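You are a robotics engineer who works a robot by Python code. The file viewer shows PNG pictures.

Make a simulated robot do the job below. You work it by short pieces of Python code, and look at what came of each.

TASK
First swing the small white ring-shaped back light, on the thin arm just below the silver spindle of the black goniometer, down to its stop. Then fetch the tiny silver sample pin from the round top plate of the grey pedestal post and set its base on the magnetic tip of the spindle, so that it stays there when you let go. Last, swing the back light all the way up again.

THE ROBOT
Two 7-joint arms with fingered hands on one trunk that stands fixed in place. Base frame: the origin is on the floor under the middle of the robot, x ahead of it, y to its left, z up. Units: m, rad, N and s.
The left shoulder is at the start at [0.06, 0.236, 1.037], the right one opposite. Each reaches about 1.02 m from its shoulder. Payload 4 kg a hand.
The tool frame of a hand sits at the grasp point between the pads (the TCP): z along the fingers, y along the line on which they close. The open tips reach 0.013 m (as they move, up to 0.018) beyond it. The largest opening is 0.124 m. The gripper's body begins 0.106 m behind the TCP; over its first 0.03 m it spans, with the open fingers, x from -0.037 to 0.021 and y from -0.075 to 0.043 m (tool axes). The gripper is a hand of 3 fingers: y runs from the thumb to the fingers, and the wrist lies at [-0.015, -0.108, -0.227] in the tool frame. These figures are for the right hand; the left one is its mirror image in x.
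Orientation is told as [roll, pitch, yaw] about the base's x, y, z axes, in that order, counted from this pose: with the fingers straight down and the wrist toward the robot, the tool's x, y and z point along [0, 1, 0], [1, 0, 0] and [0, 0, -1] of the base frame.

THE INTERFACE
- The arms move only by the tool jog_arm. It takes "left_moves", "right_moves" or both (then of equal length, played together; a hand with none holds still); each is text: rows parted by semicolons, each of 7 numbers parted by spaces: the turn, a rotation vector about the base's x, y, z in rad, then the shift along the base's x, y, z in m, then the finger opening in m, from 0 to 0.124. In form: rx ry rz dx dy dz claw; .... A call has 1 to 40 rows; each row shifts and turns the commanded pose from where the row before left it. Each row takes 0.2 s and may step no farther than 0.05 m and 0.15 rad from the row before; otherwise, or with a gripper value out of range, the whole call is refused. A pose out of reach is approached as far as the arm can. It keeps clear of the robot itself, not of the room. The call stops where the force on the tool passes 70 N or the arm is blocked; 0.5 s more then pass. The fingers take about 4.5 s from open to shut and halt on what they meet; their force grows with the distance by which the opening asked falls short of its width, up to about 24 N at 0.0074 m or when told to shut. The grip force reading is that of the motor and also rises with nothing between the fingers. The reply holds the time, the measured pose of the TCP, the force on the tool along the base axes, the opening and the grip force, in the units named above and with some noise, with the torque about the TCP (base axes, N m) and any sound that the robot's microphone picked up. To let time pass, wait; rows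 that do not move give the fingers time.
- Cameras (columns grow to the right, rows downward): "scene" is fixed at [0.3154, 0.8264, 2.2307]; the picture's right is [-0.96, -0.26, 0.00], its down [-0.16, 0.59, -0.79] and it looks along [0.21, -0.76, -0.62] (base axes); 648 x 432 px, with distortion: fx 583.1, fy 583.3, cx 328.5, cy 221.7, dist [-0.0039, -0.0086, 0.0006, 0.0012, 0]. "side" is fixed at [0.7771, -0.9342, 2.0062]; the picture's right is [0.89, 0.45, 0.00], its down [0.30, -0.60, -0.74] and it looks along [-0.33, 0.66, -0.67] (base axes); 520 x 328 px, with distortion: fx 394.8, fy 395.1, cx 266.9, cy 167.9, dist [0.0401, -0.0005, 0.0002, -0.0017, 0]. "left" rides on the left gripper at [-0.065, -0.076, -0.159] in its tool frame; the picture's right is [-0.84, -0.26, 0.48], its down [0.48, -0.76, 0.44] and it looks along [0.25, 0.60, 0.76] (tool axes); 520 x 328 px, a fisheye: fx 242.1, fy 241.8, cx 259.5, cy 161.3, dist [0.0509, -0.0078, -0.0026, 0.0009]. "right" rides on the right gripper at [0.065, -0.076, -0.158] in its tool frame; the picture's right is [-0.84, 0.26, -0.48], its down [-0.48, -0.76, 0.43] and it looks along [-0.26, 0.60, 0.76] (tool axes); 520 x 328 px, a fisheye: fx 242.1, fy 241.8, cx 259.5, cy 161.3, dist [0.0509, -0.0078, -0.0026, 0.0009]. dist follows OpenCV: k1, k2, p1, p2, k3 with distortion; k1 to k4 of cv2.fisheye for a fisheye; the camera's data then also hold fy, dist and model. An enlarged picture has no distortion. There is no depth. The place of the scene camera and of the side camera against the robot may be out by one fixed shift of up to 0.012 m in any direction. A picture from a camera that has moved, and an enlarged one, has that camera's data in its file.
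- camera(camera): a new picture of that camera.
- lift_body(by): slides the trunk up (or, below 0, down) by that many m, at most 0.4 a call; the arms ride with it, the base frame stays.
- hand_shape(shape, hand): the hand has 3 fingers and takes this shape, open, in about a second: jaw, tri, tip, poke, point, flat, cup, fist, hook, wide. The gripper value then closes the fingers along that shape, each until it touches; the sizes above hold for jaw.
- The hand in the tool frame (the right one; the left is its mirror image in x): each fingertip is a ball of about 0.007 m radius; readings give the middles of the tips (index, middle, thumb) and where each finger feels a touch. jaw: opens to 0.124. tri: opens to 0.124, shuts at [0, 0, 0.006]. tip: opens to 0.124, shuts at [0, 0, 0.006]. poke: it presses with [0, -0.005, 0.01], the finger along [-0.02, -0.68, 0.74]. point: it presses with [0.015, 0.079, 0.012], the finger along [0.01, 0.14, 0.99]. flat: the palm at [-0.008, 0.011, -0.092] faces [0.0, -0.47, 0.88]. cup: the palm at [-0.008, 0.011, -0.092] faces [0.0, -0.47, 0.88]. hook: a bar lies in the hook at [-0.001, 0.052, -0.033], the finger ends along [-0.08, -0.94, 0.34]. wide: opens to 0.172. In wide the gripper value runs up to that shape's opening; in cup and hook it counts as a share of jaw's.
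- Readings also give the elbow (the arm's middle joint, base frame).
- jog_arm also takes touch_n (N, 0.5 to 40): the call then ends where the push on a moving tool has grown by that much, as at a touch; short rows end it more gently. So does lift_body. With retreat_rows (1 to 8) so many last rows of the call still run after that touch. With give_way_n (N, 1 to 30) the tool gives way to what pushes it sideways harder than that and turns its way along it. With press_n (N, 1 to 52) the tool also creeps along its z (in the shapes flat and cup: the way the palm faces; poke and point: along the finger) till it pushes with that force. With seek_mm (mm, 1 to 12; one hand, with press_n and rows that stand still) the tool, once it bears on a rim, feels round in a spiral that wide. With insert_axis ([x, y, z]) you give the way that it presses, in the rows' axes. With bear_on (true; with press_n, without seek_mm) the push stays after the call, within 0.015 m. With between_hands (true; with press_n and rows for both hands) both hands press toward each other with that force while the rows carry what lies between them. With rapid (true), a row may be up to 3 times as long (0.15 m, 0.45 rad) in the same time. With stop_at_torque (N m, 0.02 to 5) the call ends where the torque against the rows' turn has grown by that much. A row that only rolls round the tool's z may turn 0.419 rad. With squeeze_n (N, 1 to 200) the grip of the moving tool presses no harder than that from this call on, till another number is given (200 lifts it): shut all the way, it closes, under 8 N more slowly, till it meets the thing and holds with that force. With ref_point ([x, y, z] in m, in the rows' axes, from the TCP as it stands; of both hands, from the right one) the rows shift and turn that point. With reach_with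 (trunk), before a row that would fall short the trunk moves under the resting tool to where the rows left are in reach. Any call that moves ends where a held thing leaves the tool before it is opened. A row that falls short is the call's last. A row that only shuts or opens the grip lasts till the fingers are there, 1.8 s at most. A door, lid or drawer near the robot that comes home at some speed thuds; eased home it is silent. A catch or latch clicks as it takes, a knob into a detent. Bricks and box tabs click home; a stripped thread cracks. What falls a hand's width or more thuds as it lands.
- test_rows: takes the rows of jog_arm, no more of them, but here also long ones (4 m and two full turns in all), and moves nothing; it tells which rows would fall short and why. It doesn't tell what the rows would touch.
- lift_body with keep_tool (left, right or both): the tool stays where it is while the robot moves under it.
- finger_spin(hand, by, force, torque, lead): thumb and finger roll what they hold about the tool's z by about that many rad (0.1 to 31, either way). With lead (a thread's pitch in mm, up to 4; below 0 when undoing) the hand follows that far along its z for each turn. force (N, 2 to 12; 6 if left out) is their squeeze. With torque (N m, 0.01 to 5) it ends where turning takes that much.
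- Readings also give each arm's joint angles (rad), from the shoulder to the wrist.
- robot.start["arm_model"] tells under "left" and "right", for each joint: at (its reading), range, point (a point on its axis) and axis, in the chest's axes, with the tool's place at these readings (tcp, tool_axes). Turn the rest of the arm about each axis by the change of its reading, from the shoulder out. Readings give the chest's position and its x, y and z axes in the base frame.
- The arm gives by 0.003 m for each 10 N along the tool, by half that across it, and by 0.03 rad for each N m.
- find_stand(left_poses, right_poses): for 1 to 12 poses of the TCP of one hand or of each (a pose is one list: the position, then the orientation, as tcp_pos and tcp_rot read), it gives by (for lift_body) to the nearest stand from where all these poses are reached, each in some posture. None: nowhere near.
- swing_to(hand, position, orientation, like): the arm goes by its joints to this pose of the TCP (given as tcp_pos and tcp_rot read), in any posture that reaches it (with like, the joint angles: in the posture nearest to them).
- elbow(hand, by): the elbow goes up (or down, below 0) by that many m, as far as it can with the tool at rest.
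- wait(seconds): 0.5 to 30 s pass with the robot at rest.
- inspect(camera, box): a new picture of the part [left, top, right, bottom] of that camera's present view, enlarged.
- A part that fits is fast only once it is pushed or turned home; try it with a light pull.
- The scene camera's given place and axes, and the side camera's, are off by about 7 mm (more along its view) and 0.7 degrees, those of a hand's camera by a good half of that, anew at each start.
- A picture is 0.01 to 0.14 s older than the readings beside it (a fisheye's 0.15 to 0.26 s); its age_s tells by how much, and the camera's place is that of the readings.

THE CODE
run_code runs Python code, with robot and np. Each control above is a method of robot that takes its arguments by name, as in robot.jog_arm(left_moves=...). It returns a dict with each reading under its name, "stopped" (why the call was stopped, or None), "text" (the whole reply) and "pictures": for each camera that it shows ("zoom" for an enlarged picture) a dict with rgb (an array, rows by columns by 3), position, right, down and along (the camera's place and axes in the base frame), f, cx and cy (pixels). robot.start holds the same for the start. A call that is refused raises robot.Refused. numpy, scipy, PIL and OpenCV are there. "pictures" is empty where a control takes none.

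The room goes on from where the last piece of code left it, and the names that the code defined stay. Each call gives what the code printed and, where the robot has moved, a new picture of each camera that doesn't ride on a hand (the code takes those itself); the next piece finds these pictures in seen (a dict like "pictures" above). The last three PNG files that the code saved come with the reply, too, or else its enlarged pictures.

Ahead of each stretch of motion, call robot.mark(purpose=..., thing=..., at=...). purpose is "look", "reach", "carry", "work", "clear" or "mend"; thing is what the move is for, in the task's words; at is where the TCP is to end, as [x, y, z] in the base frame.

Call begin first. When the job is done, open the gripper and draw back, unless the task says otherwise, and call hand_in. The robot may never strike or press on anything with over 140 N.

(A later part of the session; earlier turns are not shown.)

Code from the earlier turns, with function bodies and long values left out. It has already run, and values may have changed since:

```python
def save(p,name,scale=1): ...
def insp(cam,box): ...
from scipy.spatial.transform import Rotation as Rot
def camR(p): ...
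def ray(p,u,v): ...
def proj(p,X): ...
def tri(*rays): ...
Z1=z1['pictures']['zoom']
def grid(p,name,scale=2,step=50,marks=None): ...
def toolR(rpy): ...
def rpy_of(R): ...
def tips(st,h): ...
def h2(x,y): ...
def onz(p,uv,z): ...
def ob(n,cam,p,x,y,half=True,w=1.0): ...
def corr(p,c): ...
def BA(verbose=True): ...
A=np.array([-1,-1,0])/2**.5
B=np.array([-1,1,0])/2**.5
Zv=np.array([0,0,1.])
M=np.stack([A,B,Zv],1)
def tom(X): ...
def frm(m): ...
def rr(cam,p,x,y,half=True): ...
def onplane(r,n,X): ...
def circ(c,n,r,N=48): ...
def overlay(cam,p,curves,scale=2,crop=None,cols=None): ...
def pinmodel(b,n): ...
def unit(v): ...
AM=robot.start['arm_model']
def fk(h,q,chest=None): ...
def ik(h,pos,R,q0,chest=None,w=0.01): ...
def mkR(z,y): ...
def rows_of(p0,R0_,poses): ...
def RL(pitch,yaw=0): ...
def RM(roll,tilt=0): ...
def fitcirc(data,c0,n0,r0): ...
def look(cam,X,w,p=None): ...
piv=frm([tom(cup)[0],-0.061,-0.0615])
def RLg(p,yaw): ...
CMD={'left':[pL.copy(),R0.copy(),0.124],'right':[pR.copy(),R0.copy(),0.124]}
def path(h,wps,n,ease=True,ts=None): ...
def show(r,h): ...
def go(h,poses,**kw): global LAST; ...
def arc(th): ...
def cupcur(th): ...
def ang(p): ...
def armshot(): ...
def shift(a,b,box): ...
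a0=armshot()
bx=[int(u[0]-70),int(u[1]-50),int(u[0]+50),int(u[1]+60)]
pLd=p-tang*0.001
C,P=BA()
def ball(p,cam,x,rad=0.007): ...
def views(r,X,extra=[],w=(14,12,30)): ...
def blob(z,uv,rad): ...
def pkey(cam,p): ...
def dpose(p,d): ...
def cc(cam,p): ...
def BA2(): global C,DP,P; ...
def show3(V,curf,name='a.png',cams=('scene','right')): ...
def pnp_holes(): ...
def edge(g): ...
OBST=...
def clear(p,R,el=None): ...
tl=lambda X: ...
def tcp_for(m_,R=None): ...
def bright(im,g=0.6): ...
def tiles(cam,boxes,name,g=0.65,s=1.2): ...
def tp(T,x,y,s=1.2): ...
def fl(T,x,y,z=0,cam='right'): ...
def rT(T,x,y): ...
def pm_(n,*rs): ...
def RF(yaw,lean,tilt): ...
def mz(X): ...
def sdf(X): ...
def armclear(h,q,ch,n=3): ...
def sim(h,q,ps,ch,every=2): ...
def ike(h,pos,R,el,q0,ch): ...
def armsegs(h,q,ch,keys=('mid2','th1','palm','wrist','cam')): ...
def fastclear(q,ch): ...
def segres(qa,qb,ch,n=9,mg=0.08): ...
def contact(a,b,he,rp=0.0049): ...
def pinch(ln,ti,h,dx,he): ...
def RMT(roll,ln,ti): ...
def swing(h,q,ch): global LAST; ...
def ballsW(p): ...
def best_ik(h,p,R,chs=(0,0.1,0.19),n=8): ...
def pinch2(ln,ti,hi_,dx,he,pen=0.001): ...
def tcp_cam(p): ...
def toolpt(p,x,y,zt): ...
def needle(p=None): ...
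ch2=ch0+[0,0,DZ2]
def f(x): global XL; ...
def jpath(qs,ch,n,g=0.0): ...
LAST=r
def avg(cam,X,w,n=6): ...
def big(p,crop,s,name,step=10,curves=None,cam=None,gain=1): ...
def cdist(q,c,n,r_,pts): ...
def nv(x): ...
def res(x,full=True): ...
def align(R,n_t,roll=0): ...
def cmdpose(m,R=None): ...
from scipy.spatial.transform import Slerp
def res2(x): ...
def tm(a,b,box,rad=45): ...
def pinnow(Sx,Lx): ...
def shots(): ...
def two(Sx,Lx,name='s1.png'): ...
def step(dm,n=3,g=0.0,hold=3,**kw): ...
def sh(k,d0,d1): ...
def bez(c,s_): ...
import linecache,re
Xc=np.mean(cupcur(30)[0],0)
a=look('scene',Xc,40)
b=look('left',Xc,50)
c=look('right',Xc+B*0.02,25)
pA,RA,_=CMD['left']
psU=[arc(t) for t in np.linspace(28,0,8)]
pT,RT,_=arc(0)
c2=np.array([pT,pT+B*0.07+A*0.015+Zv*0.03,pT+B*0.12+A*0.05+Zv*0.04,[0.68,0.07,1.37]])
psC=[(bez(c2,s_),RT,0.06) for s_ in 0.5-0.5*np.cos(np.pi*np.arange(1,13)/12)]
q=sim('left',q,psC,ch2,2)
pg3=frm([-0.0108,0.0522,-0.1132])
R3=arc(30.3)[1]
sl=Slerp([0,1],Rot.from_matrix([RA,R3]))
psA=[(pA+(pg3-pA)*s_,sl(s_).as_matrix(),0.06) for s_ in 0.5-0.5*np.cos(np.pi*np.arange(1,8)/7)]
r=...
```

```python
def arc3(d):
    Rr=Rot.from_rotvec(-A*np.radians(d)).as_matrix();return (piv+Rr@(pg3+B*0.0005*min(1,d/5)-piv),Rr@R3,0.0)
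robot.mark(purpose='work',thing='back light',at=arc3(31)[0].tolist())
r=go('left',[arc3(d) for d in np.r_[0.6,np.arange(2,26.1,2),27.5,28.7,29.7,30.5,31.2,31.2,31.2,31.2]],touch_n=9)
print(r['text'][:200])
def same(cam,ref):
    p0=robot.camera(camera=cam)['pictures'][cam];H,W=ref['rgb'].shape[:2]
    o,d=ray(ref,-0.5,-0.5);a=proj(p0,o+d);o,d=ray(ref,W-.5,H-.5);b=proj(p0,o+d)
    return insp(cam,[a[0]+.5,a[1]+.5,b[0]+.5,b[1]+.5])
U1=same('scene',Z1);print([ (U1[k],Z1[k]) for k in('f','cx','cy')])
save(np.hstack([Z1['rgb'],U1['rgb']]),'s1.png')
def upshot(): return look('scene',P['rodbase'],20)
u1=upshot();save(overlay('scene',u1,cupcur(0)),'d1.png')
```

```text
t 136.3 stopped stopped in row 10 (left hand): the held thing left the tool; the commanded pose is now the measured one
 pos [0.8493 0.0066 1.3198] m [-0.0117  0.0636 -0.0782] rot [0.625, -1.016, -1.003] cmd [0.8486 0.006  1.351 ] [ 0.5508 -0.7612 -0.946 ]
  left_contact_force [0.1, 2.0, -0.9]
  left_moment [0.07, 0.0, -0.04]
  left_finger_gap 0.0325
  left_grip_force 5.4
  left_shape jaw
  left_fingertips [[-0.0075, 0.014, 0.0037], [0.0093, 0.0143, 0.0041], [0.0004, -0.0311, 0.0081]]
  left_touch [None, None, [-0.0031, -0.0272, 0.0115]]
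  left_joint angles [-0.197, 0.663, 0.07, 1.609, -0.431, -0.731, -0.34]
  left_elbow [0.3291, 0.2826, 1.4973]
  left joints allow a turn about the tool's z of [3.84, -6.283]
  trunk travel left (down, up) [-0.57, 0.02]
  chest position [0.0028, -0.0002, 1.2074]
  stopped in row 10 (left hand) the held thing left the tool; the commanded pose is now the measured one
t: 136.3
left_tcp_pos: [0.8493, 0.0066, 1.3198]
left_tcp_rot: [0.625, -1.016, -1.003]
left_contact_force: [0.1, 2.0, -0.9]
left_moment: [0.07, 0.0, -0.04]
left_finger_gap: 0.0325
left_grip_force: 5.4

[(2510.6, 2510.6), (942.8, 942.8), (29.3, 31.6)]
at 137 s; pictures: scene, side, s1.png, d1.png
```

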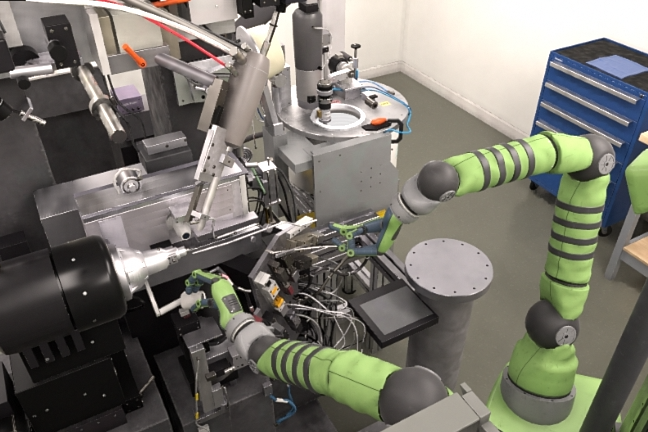

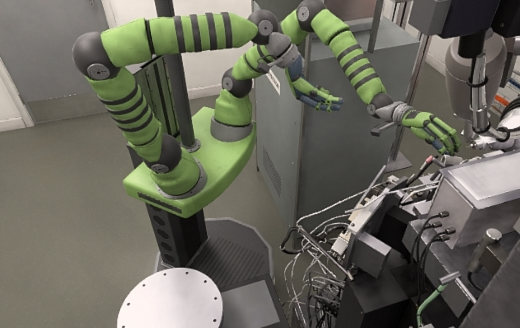

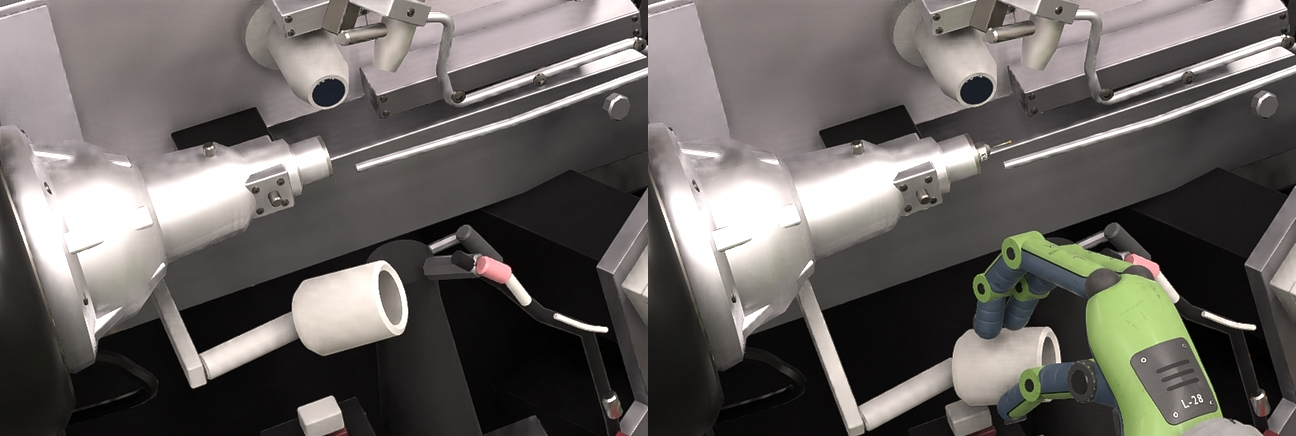

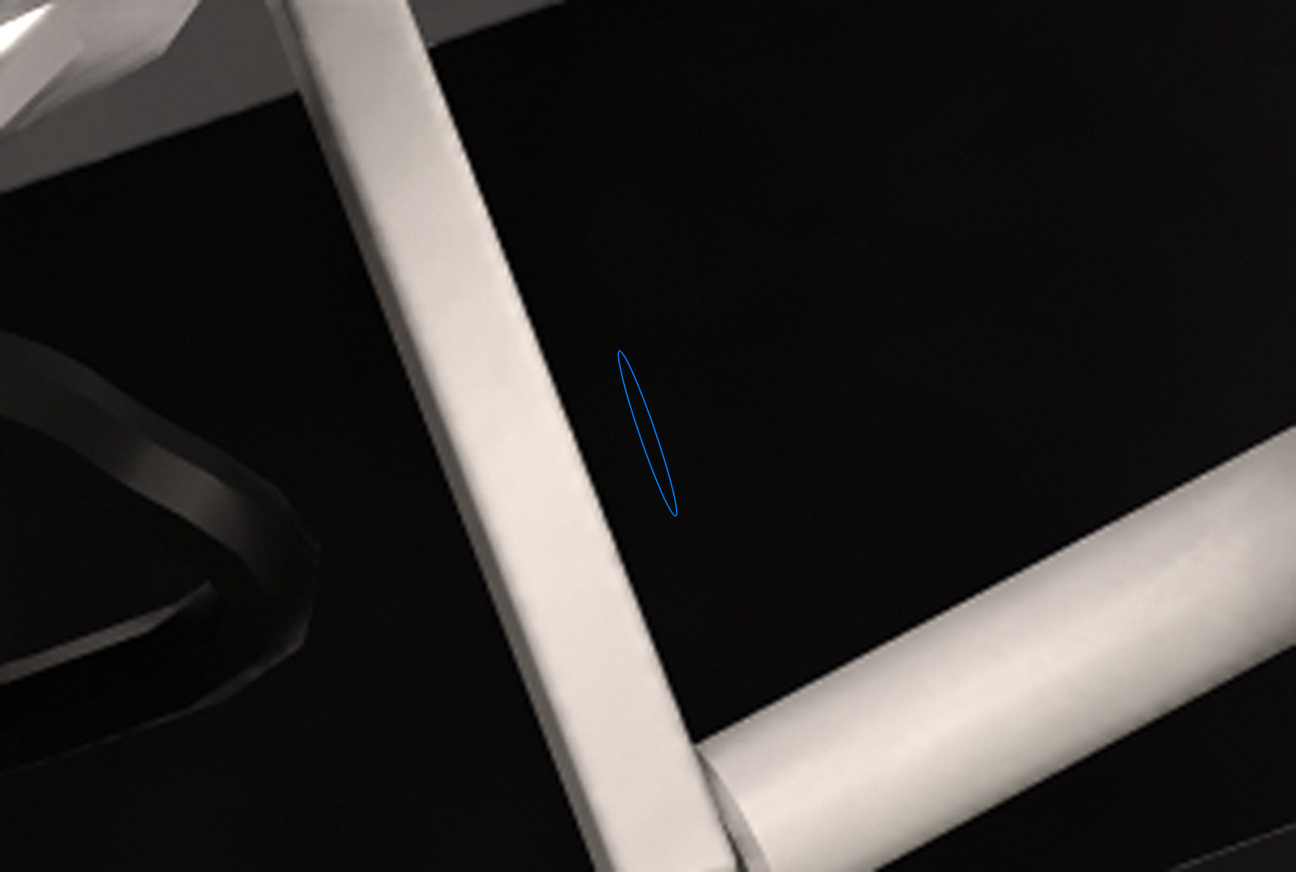

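```python
s_=shift(a0['rgb'],armshot()['rgb'],bx);print(s_)
u30=proj(cc('scene',a0),cupcur(30)[2].mean(0))
ths=np.arange(-5,31,0.1);us=np.array([proj(cc('scene',a0),cupcur(t)[2].mean(0)) for t in ths])-u30
def lightang():
    s_=shift(a0['rgb'],armshot()['rgb'],bx);return ths[np.linalg.norm(us-np.array(s_[:2]),axis=1).argmin()],s_
th=lightang()[0];print(th)
Xc=np.mean(cupcur(th)[0],0)
print('mouth',tom(Xc),'back',tom(np.mean(cupcur(th)[1],0)),'tips',tom(tips(r,'left')))
Rl=toolR(r['left_tcp_rot']);print(np.round(Rl.T@M,2))
a=look('scene',Xc,40);b=look('left',Xc,70);c=look('right',Xc,25)
save(overlay('scene',a,cupcur(th)),'s1.png');save(overlay('left',b,cupcur(th)),'l1.png');save(overlay('right',c,cupcur(th)),'d1.png')
```

```text
(-2, -23, 0.978)
24.999999999999893
mouth [ 0.0051  0.0595 -0.1024] back [-0.0277  0.0406 -0.1053] tips [[-0.0049  0.0511 -0.0702]
 [-0.0202  0.0559 -0.0649]
 [-0.019   0.0733 -0.108 ]]
[[-0.9   0.31  0.31]
 [ 0.11 -0.51  0.85]
 [-0.42 -0.8  -0.43]]
at 137 s; pictures: s1.png, l1.png, d1.png
```

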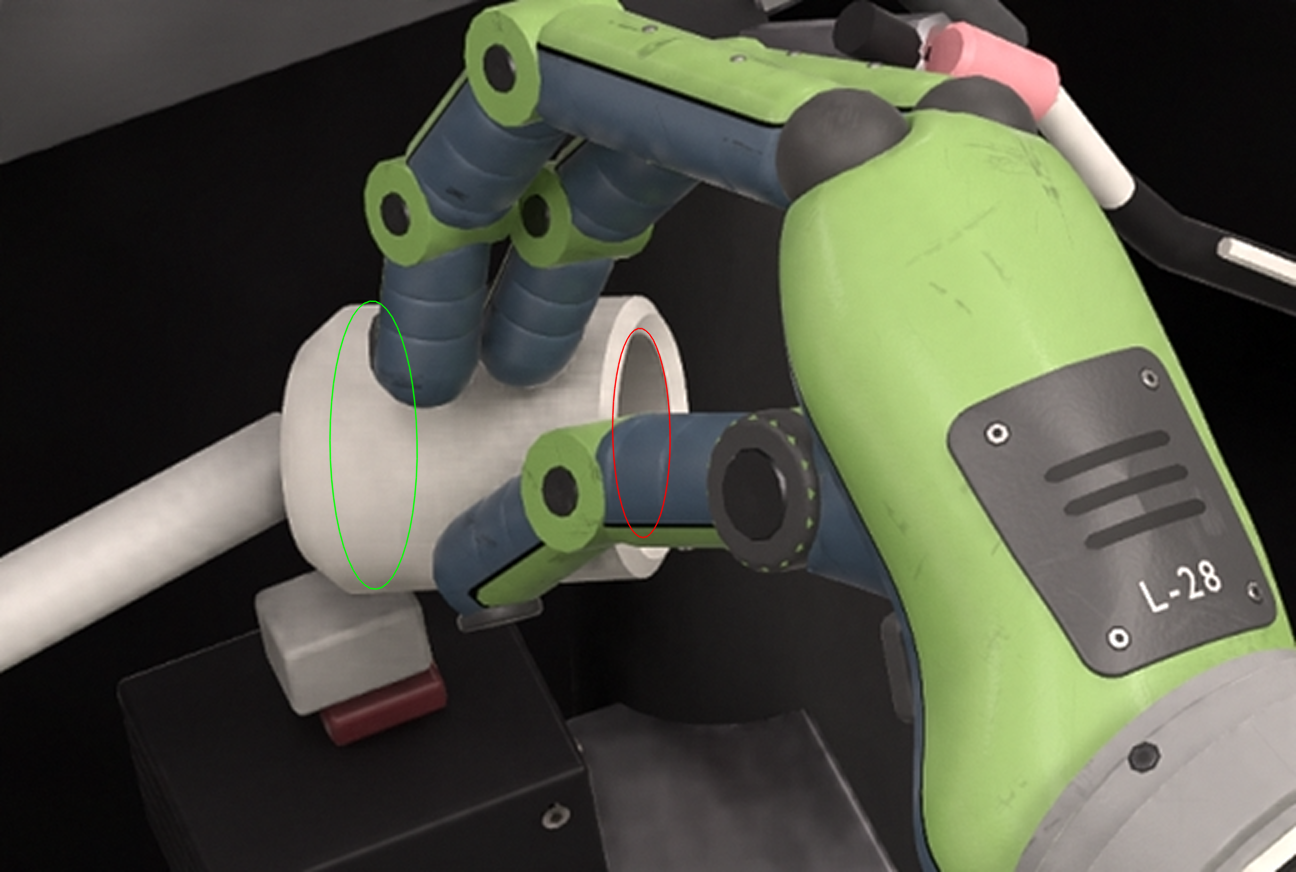

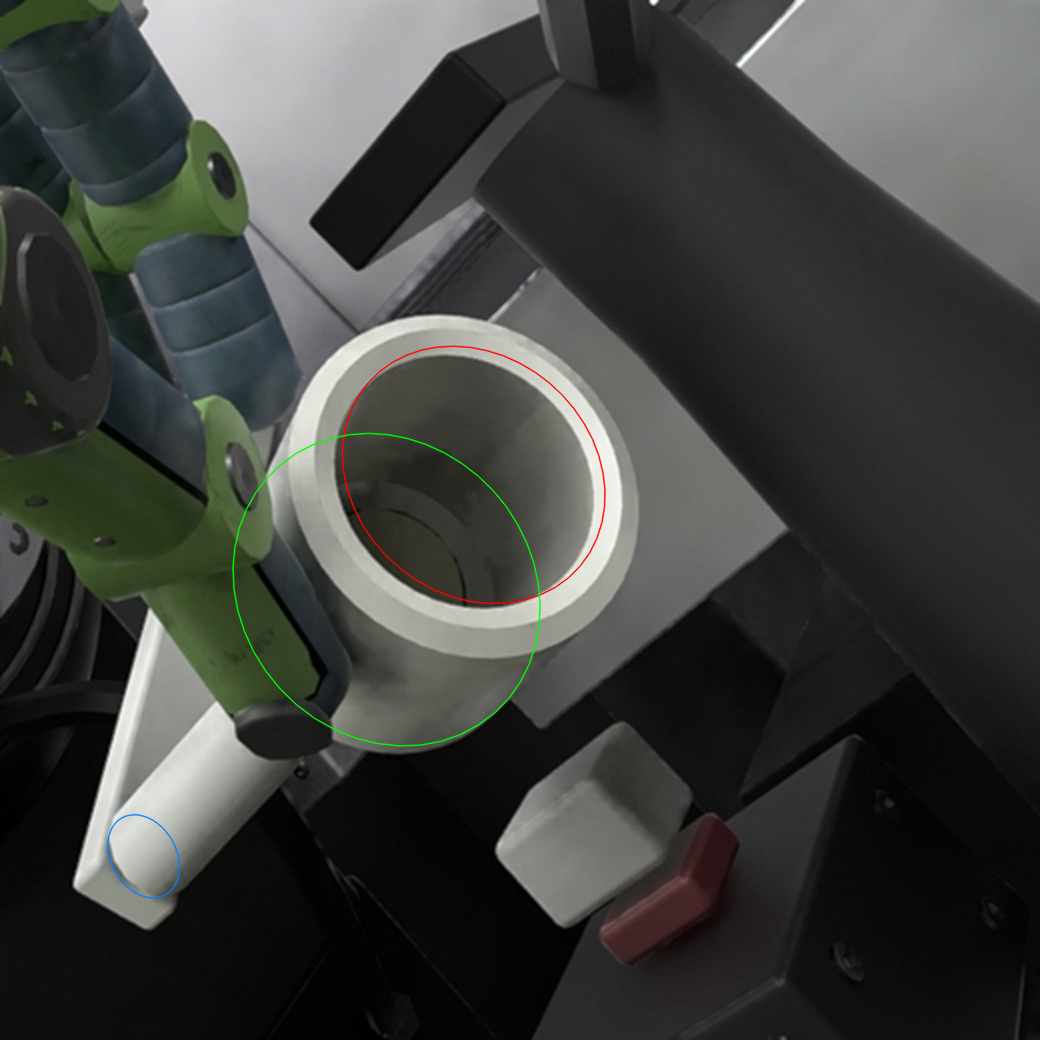

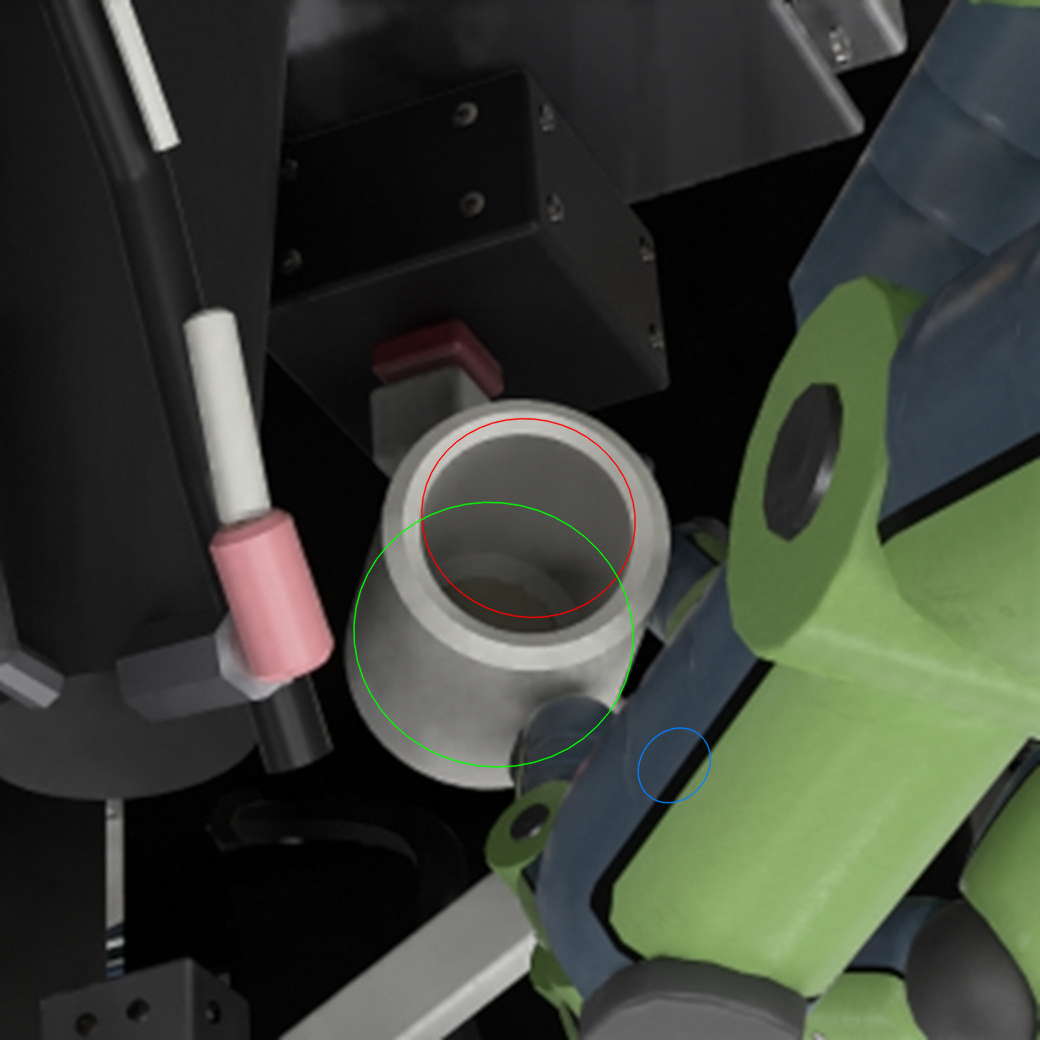

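```python
stSlip=r;pa,pb,pc_=a,b,c
def T(name,s=None,l=None,rr_=None):
    rays=[rr(cam,p,*uv) for cam,p,uv in(('scene',pa,s),('left',pb,l),('right',pc_,rr_)) if uv]
    X,e=tri(*rays);print(name,np.round(tom(X),4),np.round(e,4));return tom(X)
T('box front +A top',(582,768),(855,738),(667,385))
T('box front +A top sr',(582,768),None,(667,385))
T('box lr back',None,(855,738),(270,355))
T('red front +A top',(444,680),(738,848),(500,370))
T('red sr',(444,680),None,(500,370))
T('red front -A',(332,722),(602,932))
T('grey front -A top',(292,668),(497,850))
T('grey front +A top',(420,622),(590,782))
T('grey front -A bottom',(302,713),(565,926))
T('grey back +A top',None,(625,722),(375,460))
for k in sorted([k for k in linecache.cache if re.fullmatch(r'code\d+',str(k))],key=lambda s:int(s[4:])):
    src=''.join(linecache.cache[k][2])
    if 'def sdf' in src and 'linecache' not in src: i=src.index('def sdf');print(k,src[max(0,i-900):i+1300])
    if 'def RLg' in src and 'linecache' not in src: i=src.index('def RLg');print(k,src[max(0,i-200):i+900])
save(robot.camera(camera='left')['pictures']['left'],'l1.png',2);save(robot.camera(camera='right')['pictures']['right'],'d1.png',2);save(insp('scene',[150,240,330,400]),'s1.png',2)
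```

```text
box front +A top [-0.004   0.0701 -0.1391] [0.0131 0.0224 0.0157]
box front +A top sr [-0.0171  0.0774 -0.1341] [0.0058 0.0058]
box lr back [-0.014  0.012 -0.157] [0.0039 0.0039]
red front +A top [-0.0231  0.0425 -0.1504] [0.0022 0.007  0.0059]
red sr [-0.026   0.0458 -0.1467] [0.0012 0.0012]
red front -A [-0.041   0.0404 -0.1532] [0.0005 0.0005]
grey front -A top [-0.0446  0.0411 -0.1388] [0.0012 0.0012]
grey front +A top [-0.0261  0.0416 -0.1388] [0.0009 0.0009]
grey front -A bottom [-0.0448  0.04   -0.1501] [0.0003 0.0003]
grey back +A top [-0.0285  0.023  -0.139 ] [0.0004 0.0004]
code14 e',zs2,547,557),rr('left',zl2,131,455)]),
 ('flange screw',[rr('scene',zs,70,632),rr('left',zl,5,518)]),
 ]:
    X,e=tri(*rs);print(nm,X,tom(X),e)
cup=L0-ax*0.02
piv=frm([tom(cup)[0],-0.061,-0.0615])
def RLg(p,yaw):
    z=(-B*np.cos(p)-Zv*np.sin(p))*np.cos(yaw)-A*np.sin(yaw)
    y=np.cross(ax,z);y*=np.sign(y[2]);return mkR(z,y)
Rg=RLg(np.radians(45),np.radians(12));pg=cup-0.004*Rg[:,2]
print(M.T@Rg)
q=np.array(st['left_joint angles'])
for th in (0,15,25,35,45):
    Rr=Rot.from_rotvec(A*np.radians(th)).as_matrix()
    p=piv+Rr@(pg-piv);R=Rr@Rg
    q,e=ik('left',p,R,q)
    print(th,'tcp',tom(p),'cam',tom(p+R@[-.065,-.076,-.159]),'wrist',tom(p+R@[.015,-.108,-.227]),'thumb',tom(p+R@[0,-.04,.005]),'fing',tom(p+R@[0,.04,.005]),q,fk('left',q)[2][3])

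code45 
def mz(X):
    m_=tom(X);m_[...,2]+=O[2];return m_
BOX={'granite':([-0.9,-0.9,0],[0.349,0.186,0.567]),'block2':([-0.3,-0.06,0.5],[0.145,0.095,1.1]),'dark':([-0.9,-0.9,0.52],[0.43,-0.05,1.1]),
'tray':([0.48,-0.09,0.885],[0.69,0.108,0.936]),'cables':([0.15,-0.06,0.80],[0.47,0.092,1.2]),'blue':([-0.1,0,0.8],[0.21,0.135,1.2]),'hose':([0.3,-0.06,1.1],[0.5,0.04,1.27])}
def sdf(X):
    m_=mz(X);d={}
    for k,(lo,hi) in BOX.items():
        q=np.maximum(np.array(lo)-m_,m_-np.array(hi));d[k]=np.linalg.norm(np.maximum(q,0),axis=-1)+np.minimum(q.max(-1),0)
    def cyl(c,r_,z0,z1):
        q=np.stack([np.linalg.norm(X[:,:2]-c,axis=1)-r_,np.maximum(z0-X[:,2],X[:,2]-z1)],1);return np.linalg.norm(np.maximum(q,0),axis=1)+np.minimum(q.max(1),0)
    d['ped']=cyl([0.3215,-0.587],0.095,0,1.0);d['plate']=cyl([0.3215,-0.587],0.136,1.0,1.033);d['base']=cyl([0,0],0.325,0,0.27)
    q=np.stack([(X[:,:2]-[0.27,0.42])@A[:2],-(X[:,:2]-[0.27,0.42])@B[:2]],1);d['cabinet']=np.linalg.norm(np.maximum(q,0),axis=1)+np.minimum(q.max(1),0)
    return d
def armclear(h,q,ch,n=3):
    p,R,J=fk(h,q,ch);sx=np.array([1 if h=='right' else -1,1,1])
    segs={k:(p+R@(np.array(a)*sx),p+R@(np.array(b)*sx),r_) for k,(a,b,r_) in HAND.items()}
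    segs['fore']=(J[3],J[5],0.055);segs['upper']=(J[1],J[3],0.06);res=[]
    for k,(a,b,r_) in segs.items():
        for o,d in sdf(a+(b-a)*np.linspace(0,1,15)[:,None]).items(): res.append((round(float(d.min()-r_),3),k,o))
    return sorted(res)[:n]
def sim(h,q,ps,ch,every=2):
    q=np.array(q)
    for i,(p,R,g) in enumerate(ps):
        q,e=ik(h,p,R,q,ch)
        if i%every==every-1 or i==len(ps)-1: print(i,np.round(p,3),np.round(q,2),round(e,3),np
at 137 s; pictures: l1.png, d1.png, s1.png
```

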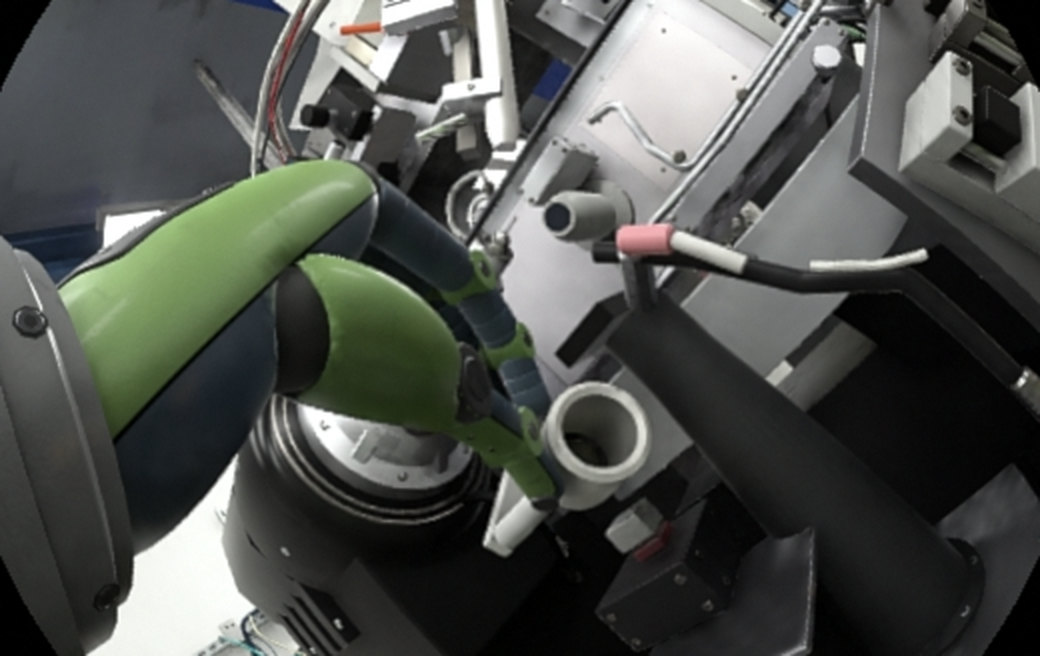

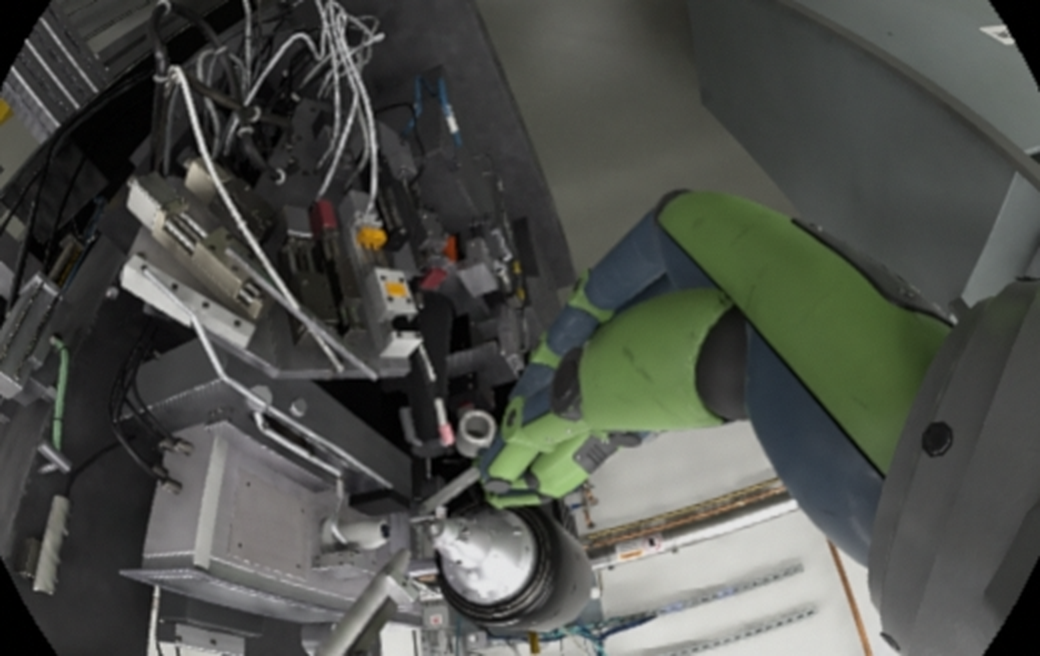

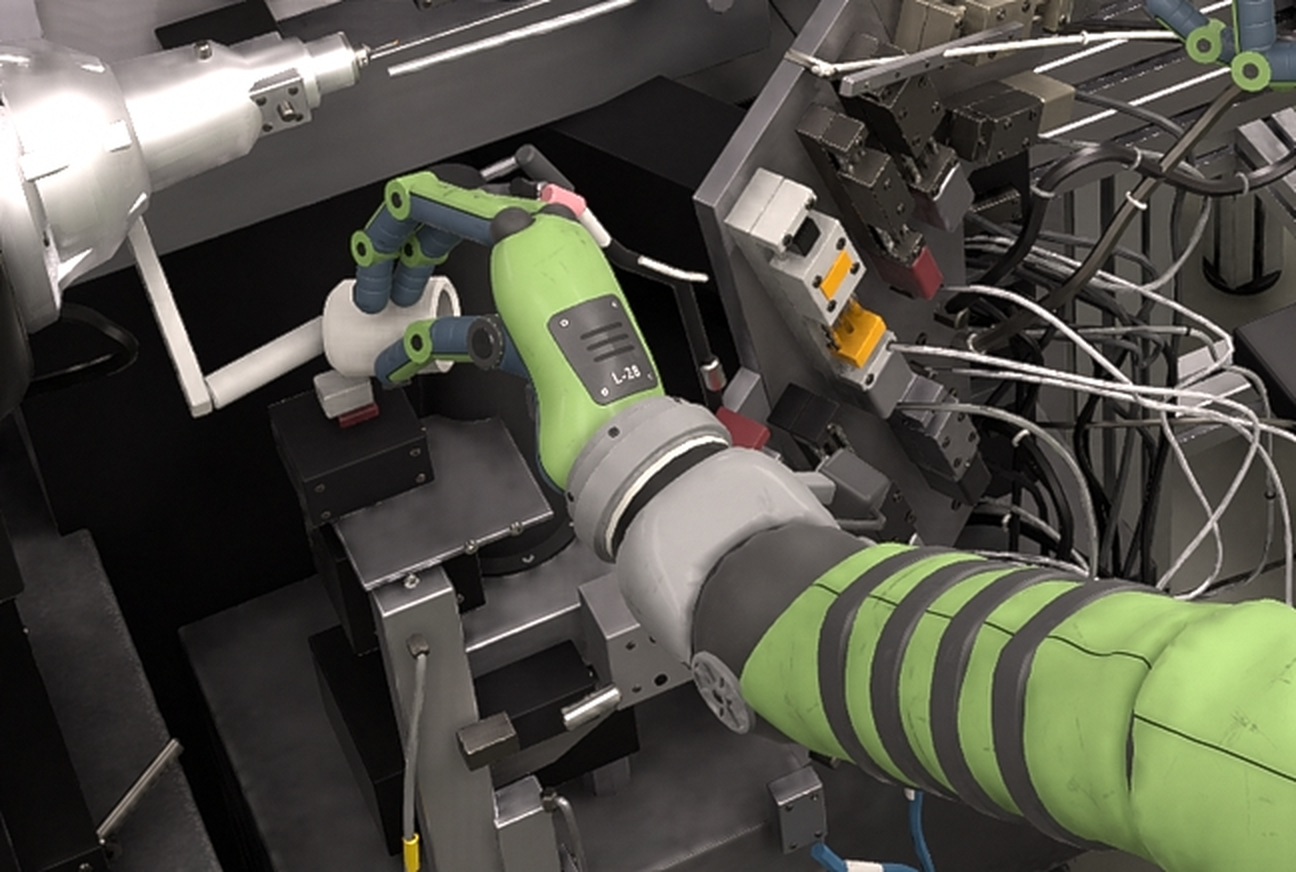

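```python
def boxc(lo,hi):
    c=[];
    for z in(lo[2],hi[2]): c.append(frm([[lo[0],lo[1],z],[hi[0],lo[1],z],[hi[0],hi[1],z],[lo[0],hi[1],z],[lo[0],lo[1],z]]))
    return c
cv=boxc([-0.045,0.023,-0.15],[-0.026,0.042,-0.139])+boxc([-0.075,0.012,-0.19],[-0.014,0.06,-0.157])+[circ(frm([0.027,0.0086,z]),Zv,0.02) for z in(-0.095,-0.145)]
def gam(p,g=1.8): q=dict(p);q['rgb']=(255*(p['rgb']/255.)**(1/g)).astype(np.uint8);return q
cols=[(255,0,0)]*2+[(0,255,0)]*2+[(0,128,255)]*2
Xu=frm([-0.005,0.035,-0.135])
ua,ub,uc=avg('scene',Xu,40,3),avg('left',Xu,70,3),avg('right',Xu,28,3)
save(overlay('scene',gam(ua),cv,cols=cols),'s1.png');save(overlay('left',gam(ub),cv,cols=cols),'l1.png');save(overlay('right',gam(uc),cv,cols=cols),'d1.png')
print(AM['left']['range'])
```

```text
[[-2.25147, 2.25147], [-1.46608, 2.05949], [-2.56563, 2.56563], [0.03491, 2.56563], [-2.86234, 2.86234], [-2.00713, 2.00713], [-3.00197, 3.00197]]
at 137 s; pictures: s1.png, l1.png, d1.png
```

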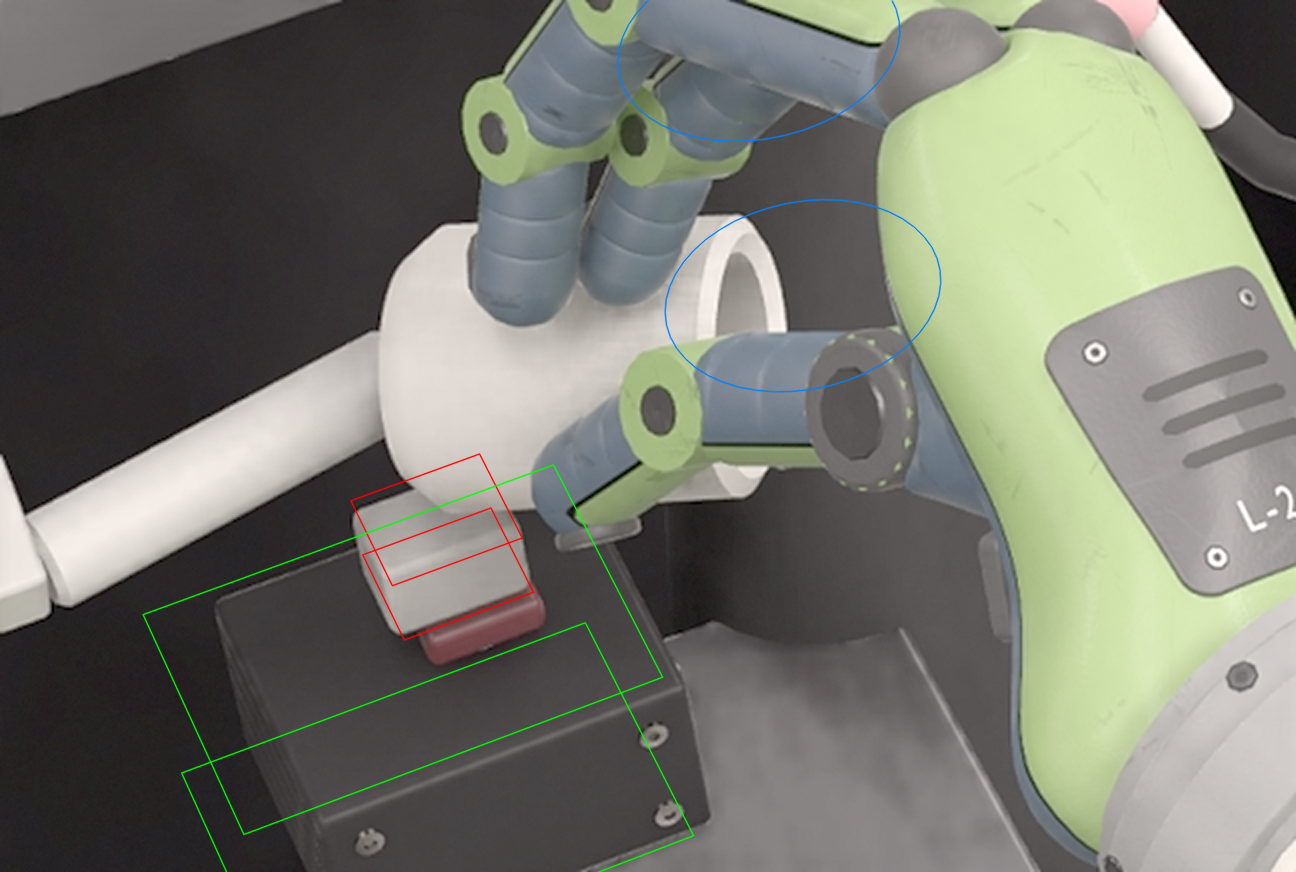

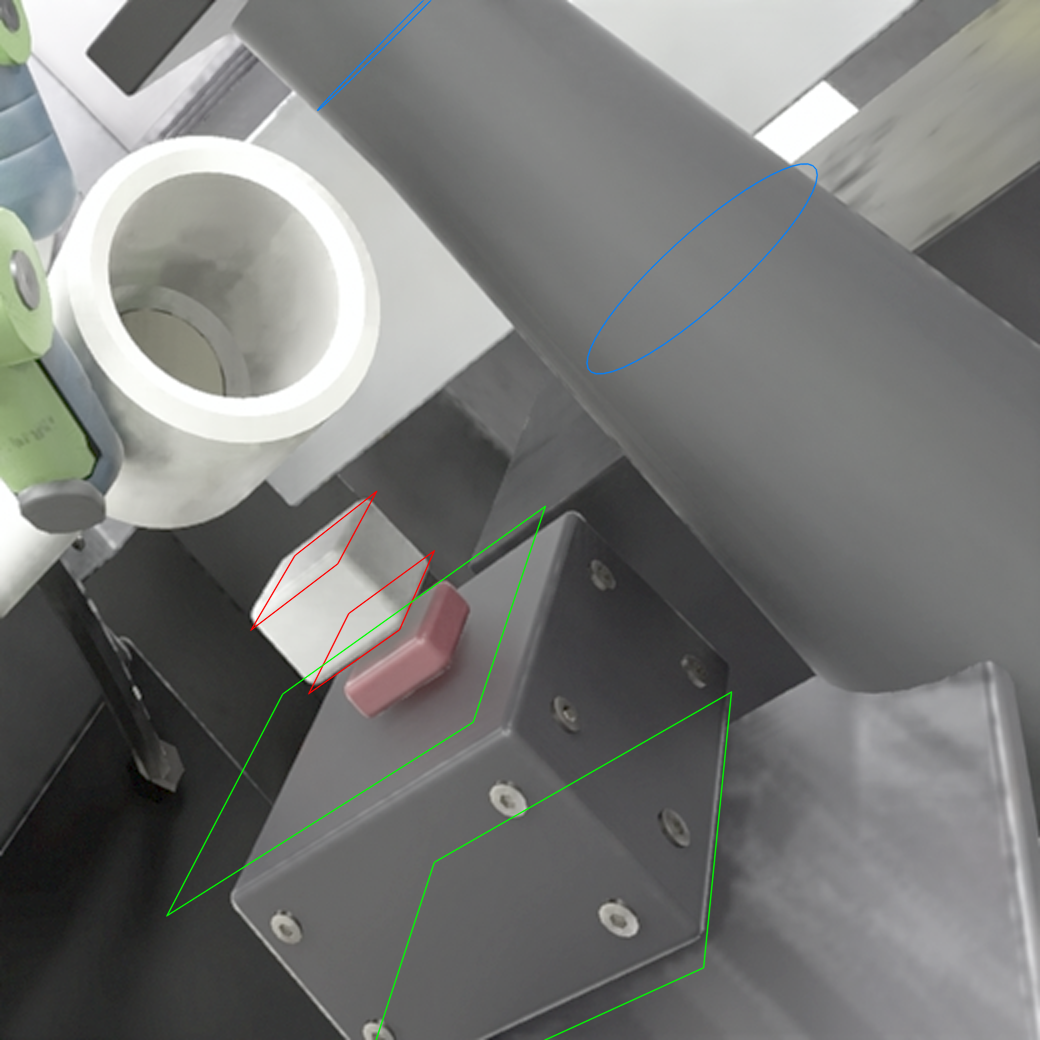

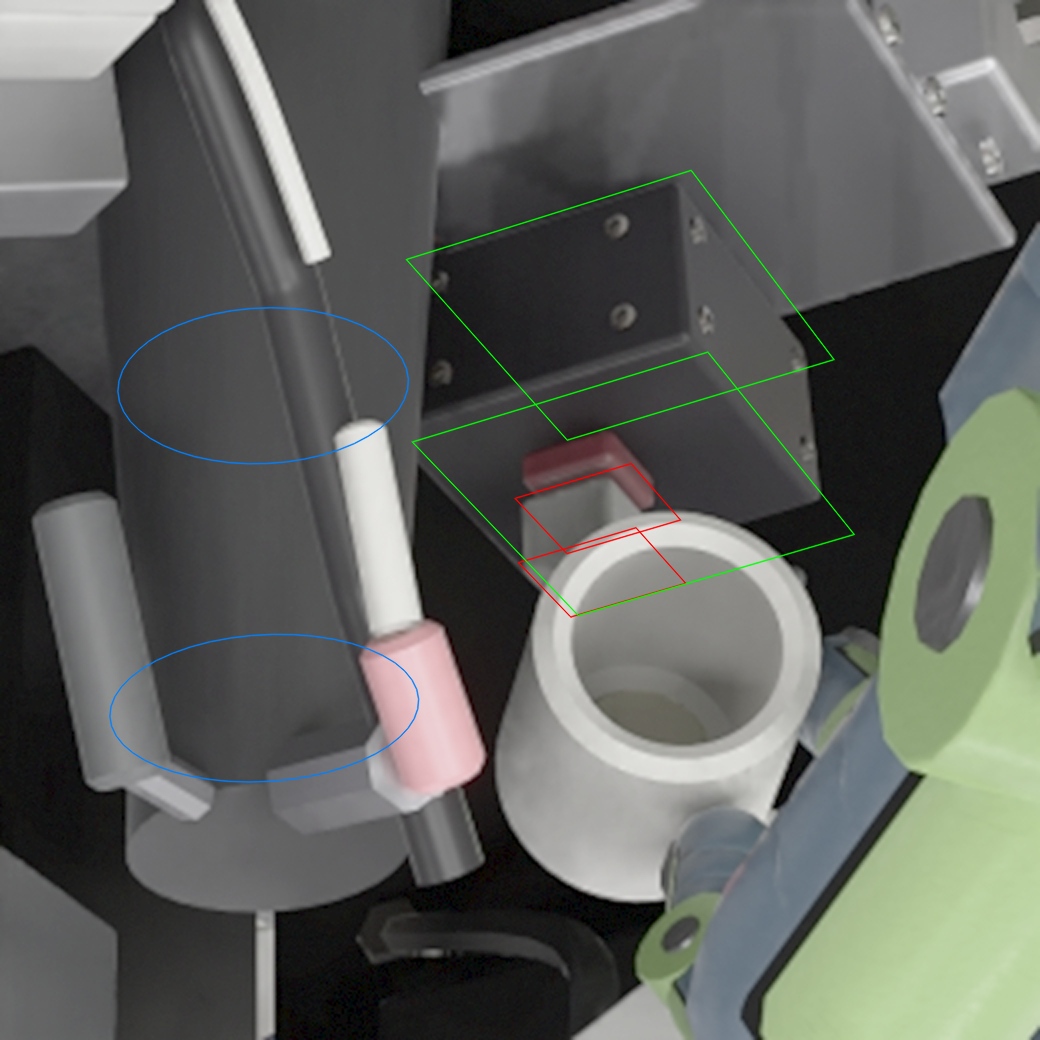

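```python
X,e=tri(rr('scene',ua,682,683),rr('left',ub,508,733),rr('right',uc,689,338));print(tom(X),e)
def jaw(g,gf=None):
    gf=g if gf is None else gf
    Tt=np.array([0,-(g/2+0.008),0.0065]);J=np.array([0,Tt[1]+0.0135+(g-0.06)*0.08,-0.0155]);K=np.array([0,-0.008-g*0.25,-0.048])
    s={'thd':(Tt,J,0.0073),'nail':(Tt+[0,-0.006,-0.003],Tt+[0,-0.005,-0.007],0.005),'thj':(J+[-0.003,0,0],J+[0.003,0,0],0.008),'thm':(J,K,0.0078),'thK':(K+[-0.004,0,0],K+[0.004,0,0],0.012),'thb':(K+[0,-0.003,-0.015],np.array([0,-0.03,-0.11]),0.019),
       'palm':(np.array([0.003,0.01,-0.1]),np.array([0.008,-0.04,-0.14]),0.027),'wrist':(np.array([0.015,-0.075,-0.183]),np.array([0.015,-0.108,-0.227]),0.046),'cam':(np.array([-0.068,-0.08,-0.165]),np.array([-0.07,-0.095,-0.185]),0.022)}
    for nm,x in(('i',-0.0085),('m',0.0088)):
        t=np.array([x,gf/2+0.007,0.005]);d=np.array([x,gf*0.42+0.0215,-0.016]);pp=np.array([x,0.037+gf*0.25,-0.046]);m_=np.array([x,0.03,-0.088])
        s[nm+'1']=(t,d,0.0073);s[nm+'2']=(d,pp,0.009);s[nm+'3']=(pp,m_,0.0105)
    return s
def bxd(m_,lo,hi): q=np.maximum(np.array(lo)-m_,m_-np.array(hi));return np.linalg.norm(np.maximum(q,0),axis=-1)+np.minimum(q.max(-1),0)
def segd(m_,a_,b_): d=b_-a_;t=np.clip((m_-a_)@d/(d@d),0,1);return np.linalg.norm(m_-a_-t[:,None]*d,axis=1)
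def cupm(th): c=cupcur(th);a_=tom(c[0][:-1].mean(0));b_=tom(c[1][:-1].mean(0));return a_,unit(a_-b_)
def cupd(m_,th):
    a_,u=cupm(th);h=(m_-a_)@u;rad=np.linalg.norm(m_-a_-h[:,None]*u,axis=1);q=np.stack([rad-0.02,np.maximum(h,-0.046-h)],1);return np.linalg.norm(np.maximum(q,0),axis=1)+np.minimum(q.max(1),0)
def envd(m_):
    d={'grey':bxd(m_,[-0.045,0.023,-0.161],[-0.026,0.042,-0.139]),'red':bxd(m_,[-0.041,0.025,-0.161],[-0.023,0.046,-0.149]),'box':bxd(m_,[-0.07,0.01,-0.2],[-0.012,0.058,-0.160]),'plate':bxd(m_,[-0.07,0.02,-0.3],[0.025,0.11,-0.19]),
       'stage':bxd(m_,[-0.1,0,-0.6],[0.21,0.135,-0.198]),'post':segd(m_,np.array([0.027,0.0086,-0.095]),np.array([0.027,0.0086,-0.3]))-0.0215,
       'spin':segd(m_,np.array([-0.01,0,0]),np.array([-0.07,0,0]))-0.025,'pin':segd(m_,np.array([0,0,0.]),np.array([0.02,0,0]))-0.008,'wire':segd(m_,np.array([0.0802,0.0499,-0.0982]),np.array([0.13,0.055,-0.19]))-0.008,'wallp':bxd(m_,[0.115,-0.1,-0.4],[0.3,0.07,-0.09])}
    for k in('btip','hex','bar','nozzle'): a_,b_,r_=OBST[k];d[k]=segd(m_,a_,b_)-r_
    return d
def lclear(p,R,g,th,gf=None,n=3):
    env=[];cu=[]
    for k,(a_,b_,r_) in jaw(g,gf).items():
        m_=tom(p+(a_+(b_-a_)*np.linspace(0,1,14)[:,None])@R.T)
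        env+=[(round(float(d.min()-r_),4),k,o) for o,d in envd(m_).items()];cu.append((round(float(cupd(m_,th).min()-r_),4),k))
    return sorted(env)[:n],sorted(cu)[:n]
print('old grasp',lclear(np.array([0.8566,-0.0013,1.2868]),R3,0.06,30,0.033,5))
print('now',lclear(np.array(r['left_tcp_pos']),Rl,0.046,25,0.014,5))
def Rlev(pitch,yaw,th,roll=0):
    pitch,yaw=np.radians([pitch,yaw]);z=(-B*np.cos(yaw)-A*np.sin(yaw))*np.cos(pitch)-Zv*np.sin(pitch);u=M@cupm(th)[1]
    y=np.cross(u,z);y*=np.sign(y[2]);return Rot.from_rotvec(z*np.radians(roll)).as_matrix()@mkR(z,y)
for pitch,yaw,inn,zc in [(12,25,0.008,-0.016),(3,20,0.009,-0.016),(3,15,0.011,-0.016),(0,12,0.012,-0.017),(3,8,0.014,-0.017),(-5,15,0.011,-0.016)]:
    Rn=Rlev(pitch,yaw,25);a_,u=cupm(25);pn=frm(a_-u*inn)-Rn@[0,0.002,zc]
    q,e=ik('left',pn,Rn,np.array(r['left_joint angles']),ch2)
    print(pitch,yaw,np.round(tom(pn),4),'y',np.round(Rn[:,1]@M,2),np.round(q,2),np.round(fk('left',q,ch2)[2][3],2),armclear('left',q,ch2,20)[-1:],[c for c in armclear('left',q,ch2,60) if c[2]=='cabinet'][:1]);print('   ',lclear(pn,Rn,0.07,25,n=5))
```

```text
[-0.0117  0.0589 -0.1598] [0.0008 0.0006 0.0012]
old grasp ([(0.0016, 'nail', 'box'), (0.0038, 'thd', 'box'), (0.0044, 'thd', 'red'), (0.0093, 'thd', 'grey'), (0.0108, 'nail', 'red')], [(-0.0036, 'i1'), (-0.0014, 'm1'), (-0.0002, 'thj'), (0.0012, 'thm'), (0.0017, 'thd')])
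now ([(0.0279, 'i2', 'btip'), (0.0284, 'i1', 'post'), (0.03, 'i1', 'btip'), (0.0339, 'i3', 'btip'), (0.036, 'i1', 'hex')], [(-0.0023, 'thd'), (0.0033, 'thj'), (0.0049, 'i1'), (0.0051, 'thm'), (0.0052, 'nail')])
12 25 [-0.0084  0.0416 -0.1081] y [ 0.06 -0.26  0.96] [-0.14  0.85  0.12  1.57 -0.4  -1.12 -0.32] [0.38 0.27 1.44] [(0.081, 'cam', 'cables')] [(0.103, 'upper', 'cabinet')]
    ([(-0.001, 'nail', 'box'), (0.0018, 'thd', 'box'), (0.0019, 'thd', 'red'), (0.0058, 'thd', 'grey'), (0.0062, 'nail', 'red')], [(0.0024, 'thm'), (0.0027, 'thj'), (0.0034, 'thd'), (0.0098, 'thK'), (0.013, 'm1')])
3 20 [-0.0079  0.0399 -0.1057] y [-0.07 -0.03  1.  ] [-0.08  0.95  0.2   1.52 -0.42 -1.31 -0.17] [0.41 0.27 1.41] [(0.078, 'mid1', 'blue')] [(0.103, 'upper', 'cabinet')]
    ([(0.0032, 'nail', 'box'), (0.0048, 'thd', 'box'), (0.0086, 'thd', 'red'), (0.0116, 'thd', 'grey'), (0.0123, 'nail', 'red')], [(0.0025, 'thm'), (0.0027, 'thj'), (0.0034, 'thd'), (0.0088, 'thK'), (0.0133, 'm1')])
3 15 [-0.0083  0.0385 -0.1059] y [-0.07 -0.04  1.  ] [-0.05  0.95  0.2   1.49 -0.53 -1.27 -0.07] [0.41 0.28 1.4 ] [(0.082, 'cam', 'cables')] [(0.098, 'upper', 'cabinet')]
    ([(0.0029, 'nail', 'box'), (0.0047, 'thd', 'box'), (0.0086, 'thd', 'red'), (0.0116, 'thd', 'grey'), (0.012, 'nail', 'red')], [(0.0026, 'thm'), (0.0027, 'thj'), (0.0034, 'thd'), (0.0074, 'thK'), (0.0136, 'm1')])
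0 12 [-0.0085  0.0367 -0.1051] y [-0.1   0.02  0.99] [-0.03  0.99  0.22  1.44 -0.57 -1.31  0.01] [0.41 0.28 1.39] [(0.082, 'mid2', 'blue')] [(0.097, 'upper', 'cabinet')]
    ([(0.0048, 'nail', 'box'), (0.0064, 'thd', 'box'), (0.0099, 'thd', 'post'), (0.0101, 'thd', 'red'), (0.0128, 'nail', 'post')], [(0.0025, 'thm'), (0.0027, 'thj'), (0.0034, 'thd'), (0.0061, 'thK'), (0.0129, 'thb')])
3 8 [-0.0091  0.0356 -0.1061] y [-0.06 -0.04  1.  ] [-0.03  0.97  0.19  1.42 -0.67 -1.24  0.09] [0.41 0.29 1.39] [(0.083, 'mid2', 'blue')] [(0.093, 'upper', 'cabinet')]
    ([(0.0022, 'nail', 'box'), (0.0043, 'thd', 'box'), (0.0083, 'thd', 'red'), (0.0113, 'thd', 'grey'), (0.0114, 'nail', 'red')], [(0.0025, 'thm'), (0.0027, 'thj'), (0.0034, 'thd'), (0.0053, 'thK'), (0.0119, 'thb')])
-5 15 [-0.0081  0.0382 -0.1036] y [-0.16  0.13  0.98] [-0.04  1.04  0.25  1.43 -0.49 -1.42 -0.01] [0.42 0.27 1.37] [(0.075, 'th1', 'blue')] [(0.103, 'upper', 'cabinet')]
    ([(0.0059, 'thd', 'post'), (0.0078, 'nail', 'post'), (0.009, 'nail', 'box'), (0.0102, 'thd', 'box'), (0.0132, 'thd', 'red')], [(0.0026, 'thm'), (0.0027, 'thj'), (0.0034, 'thd'), (0.0074, 'thK'), (0.0137, 'm1')])
at 137 s; pictures: none, as the robot has not moved
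```

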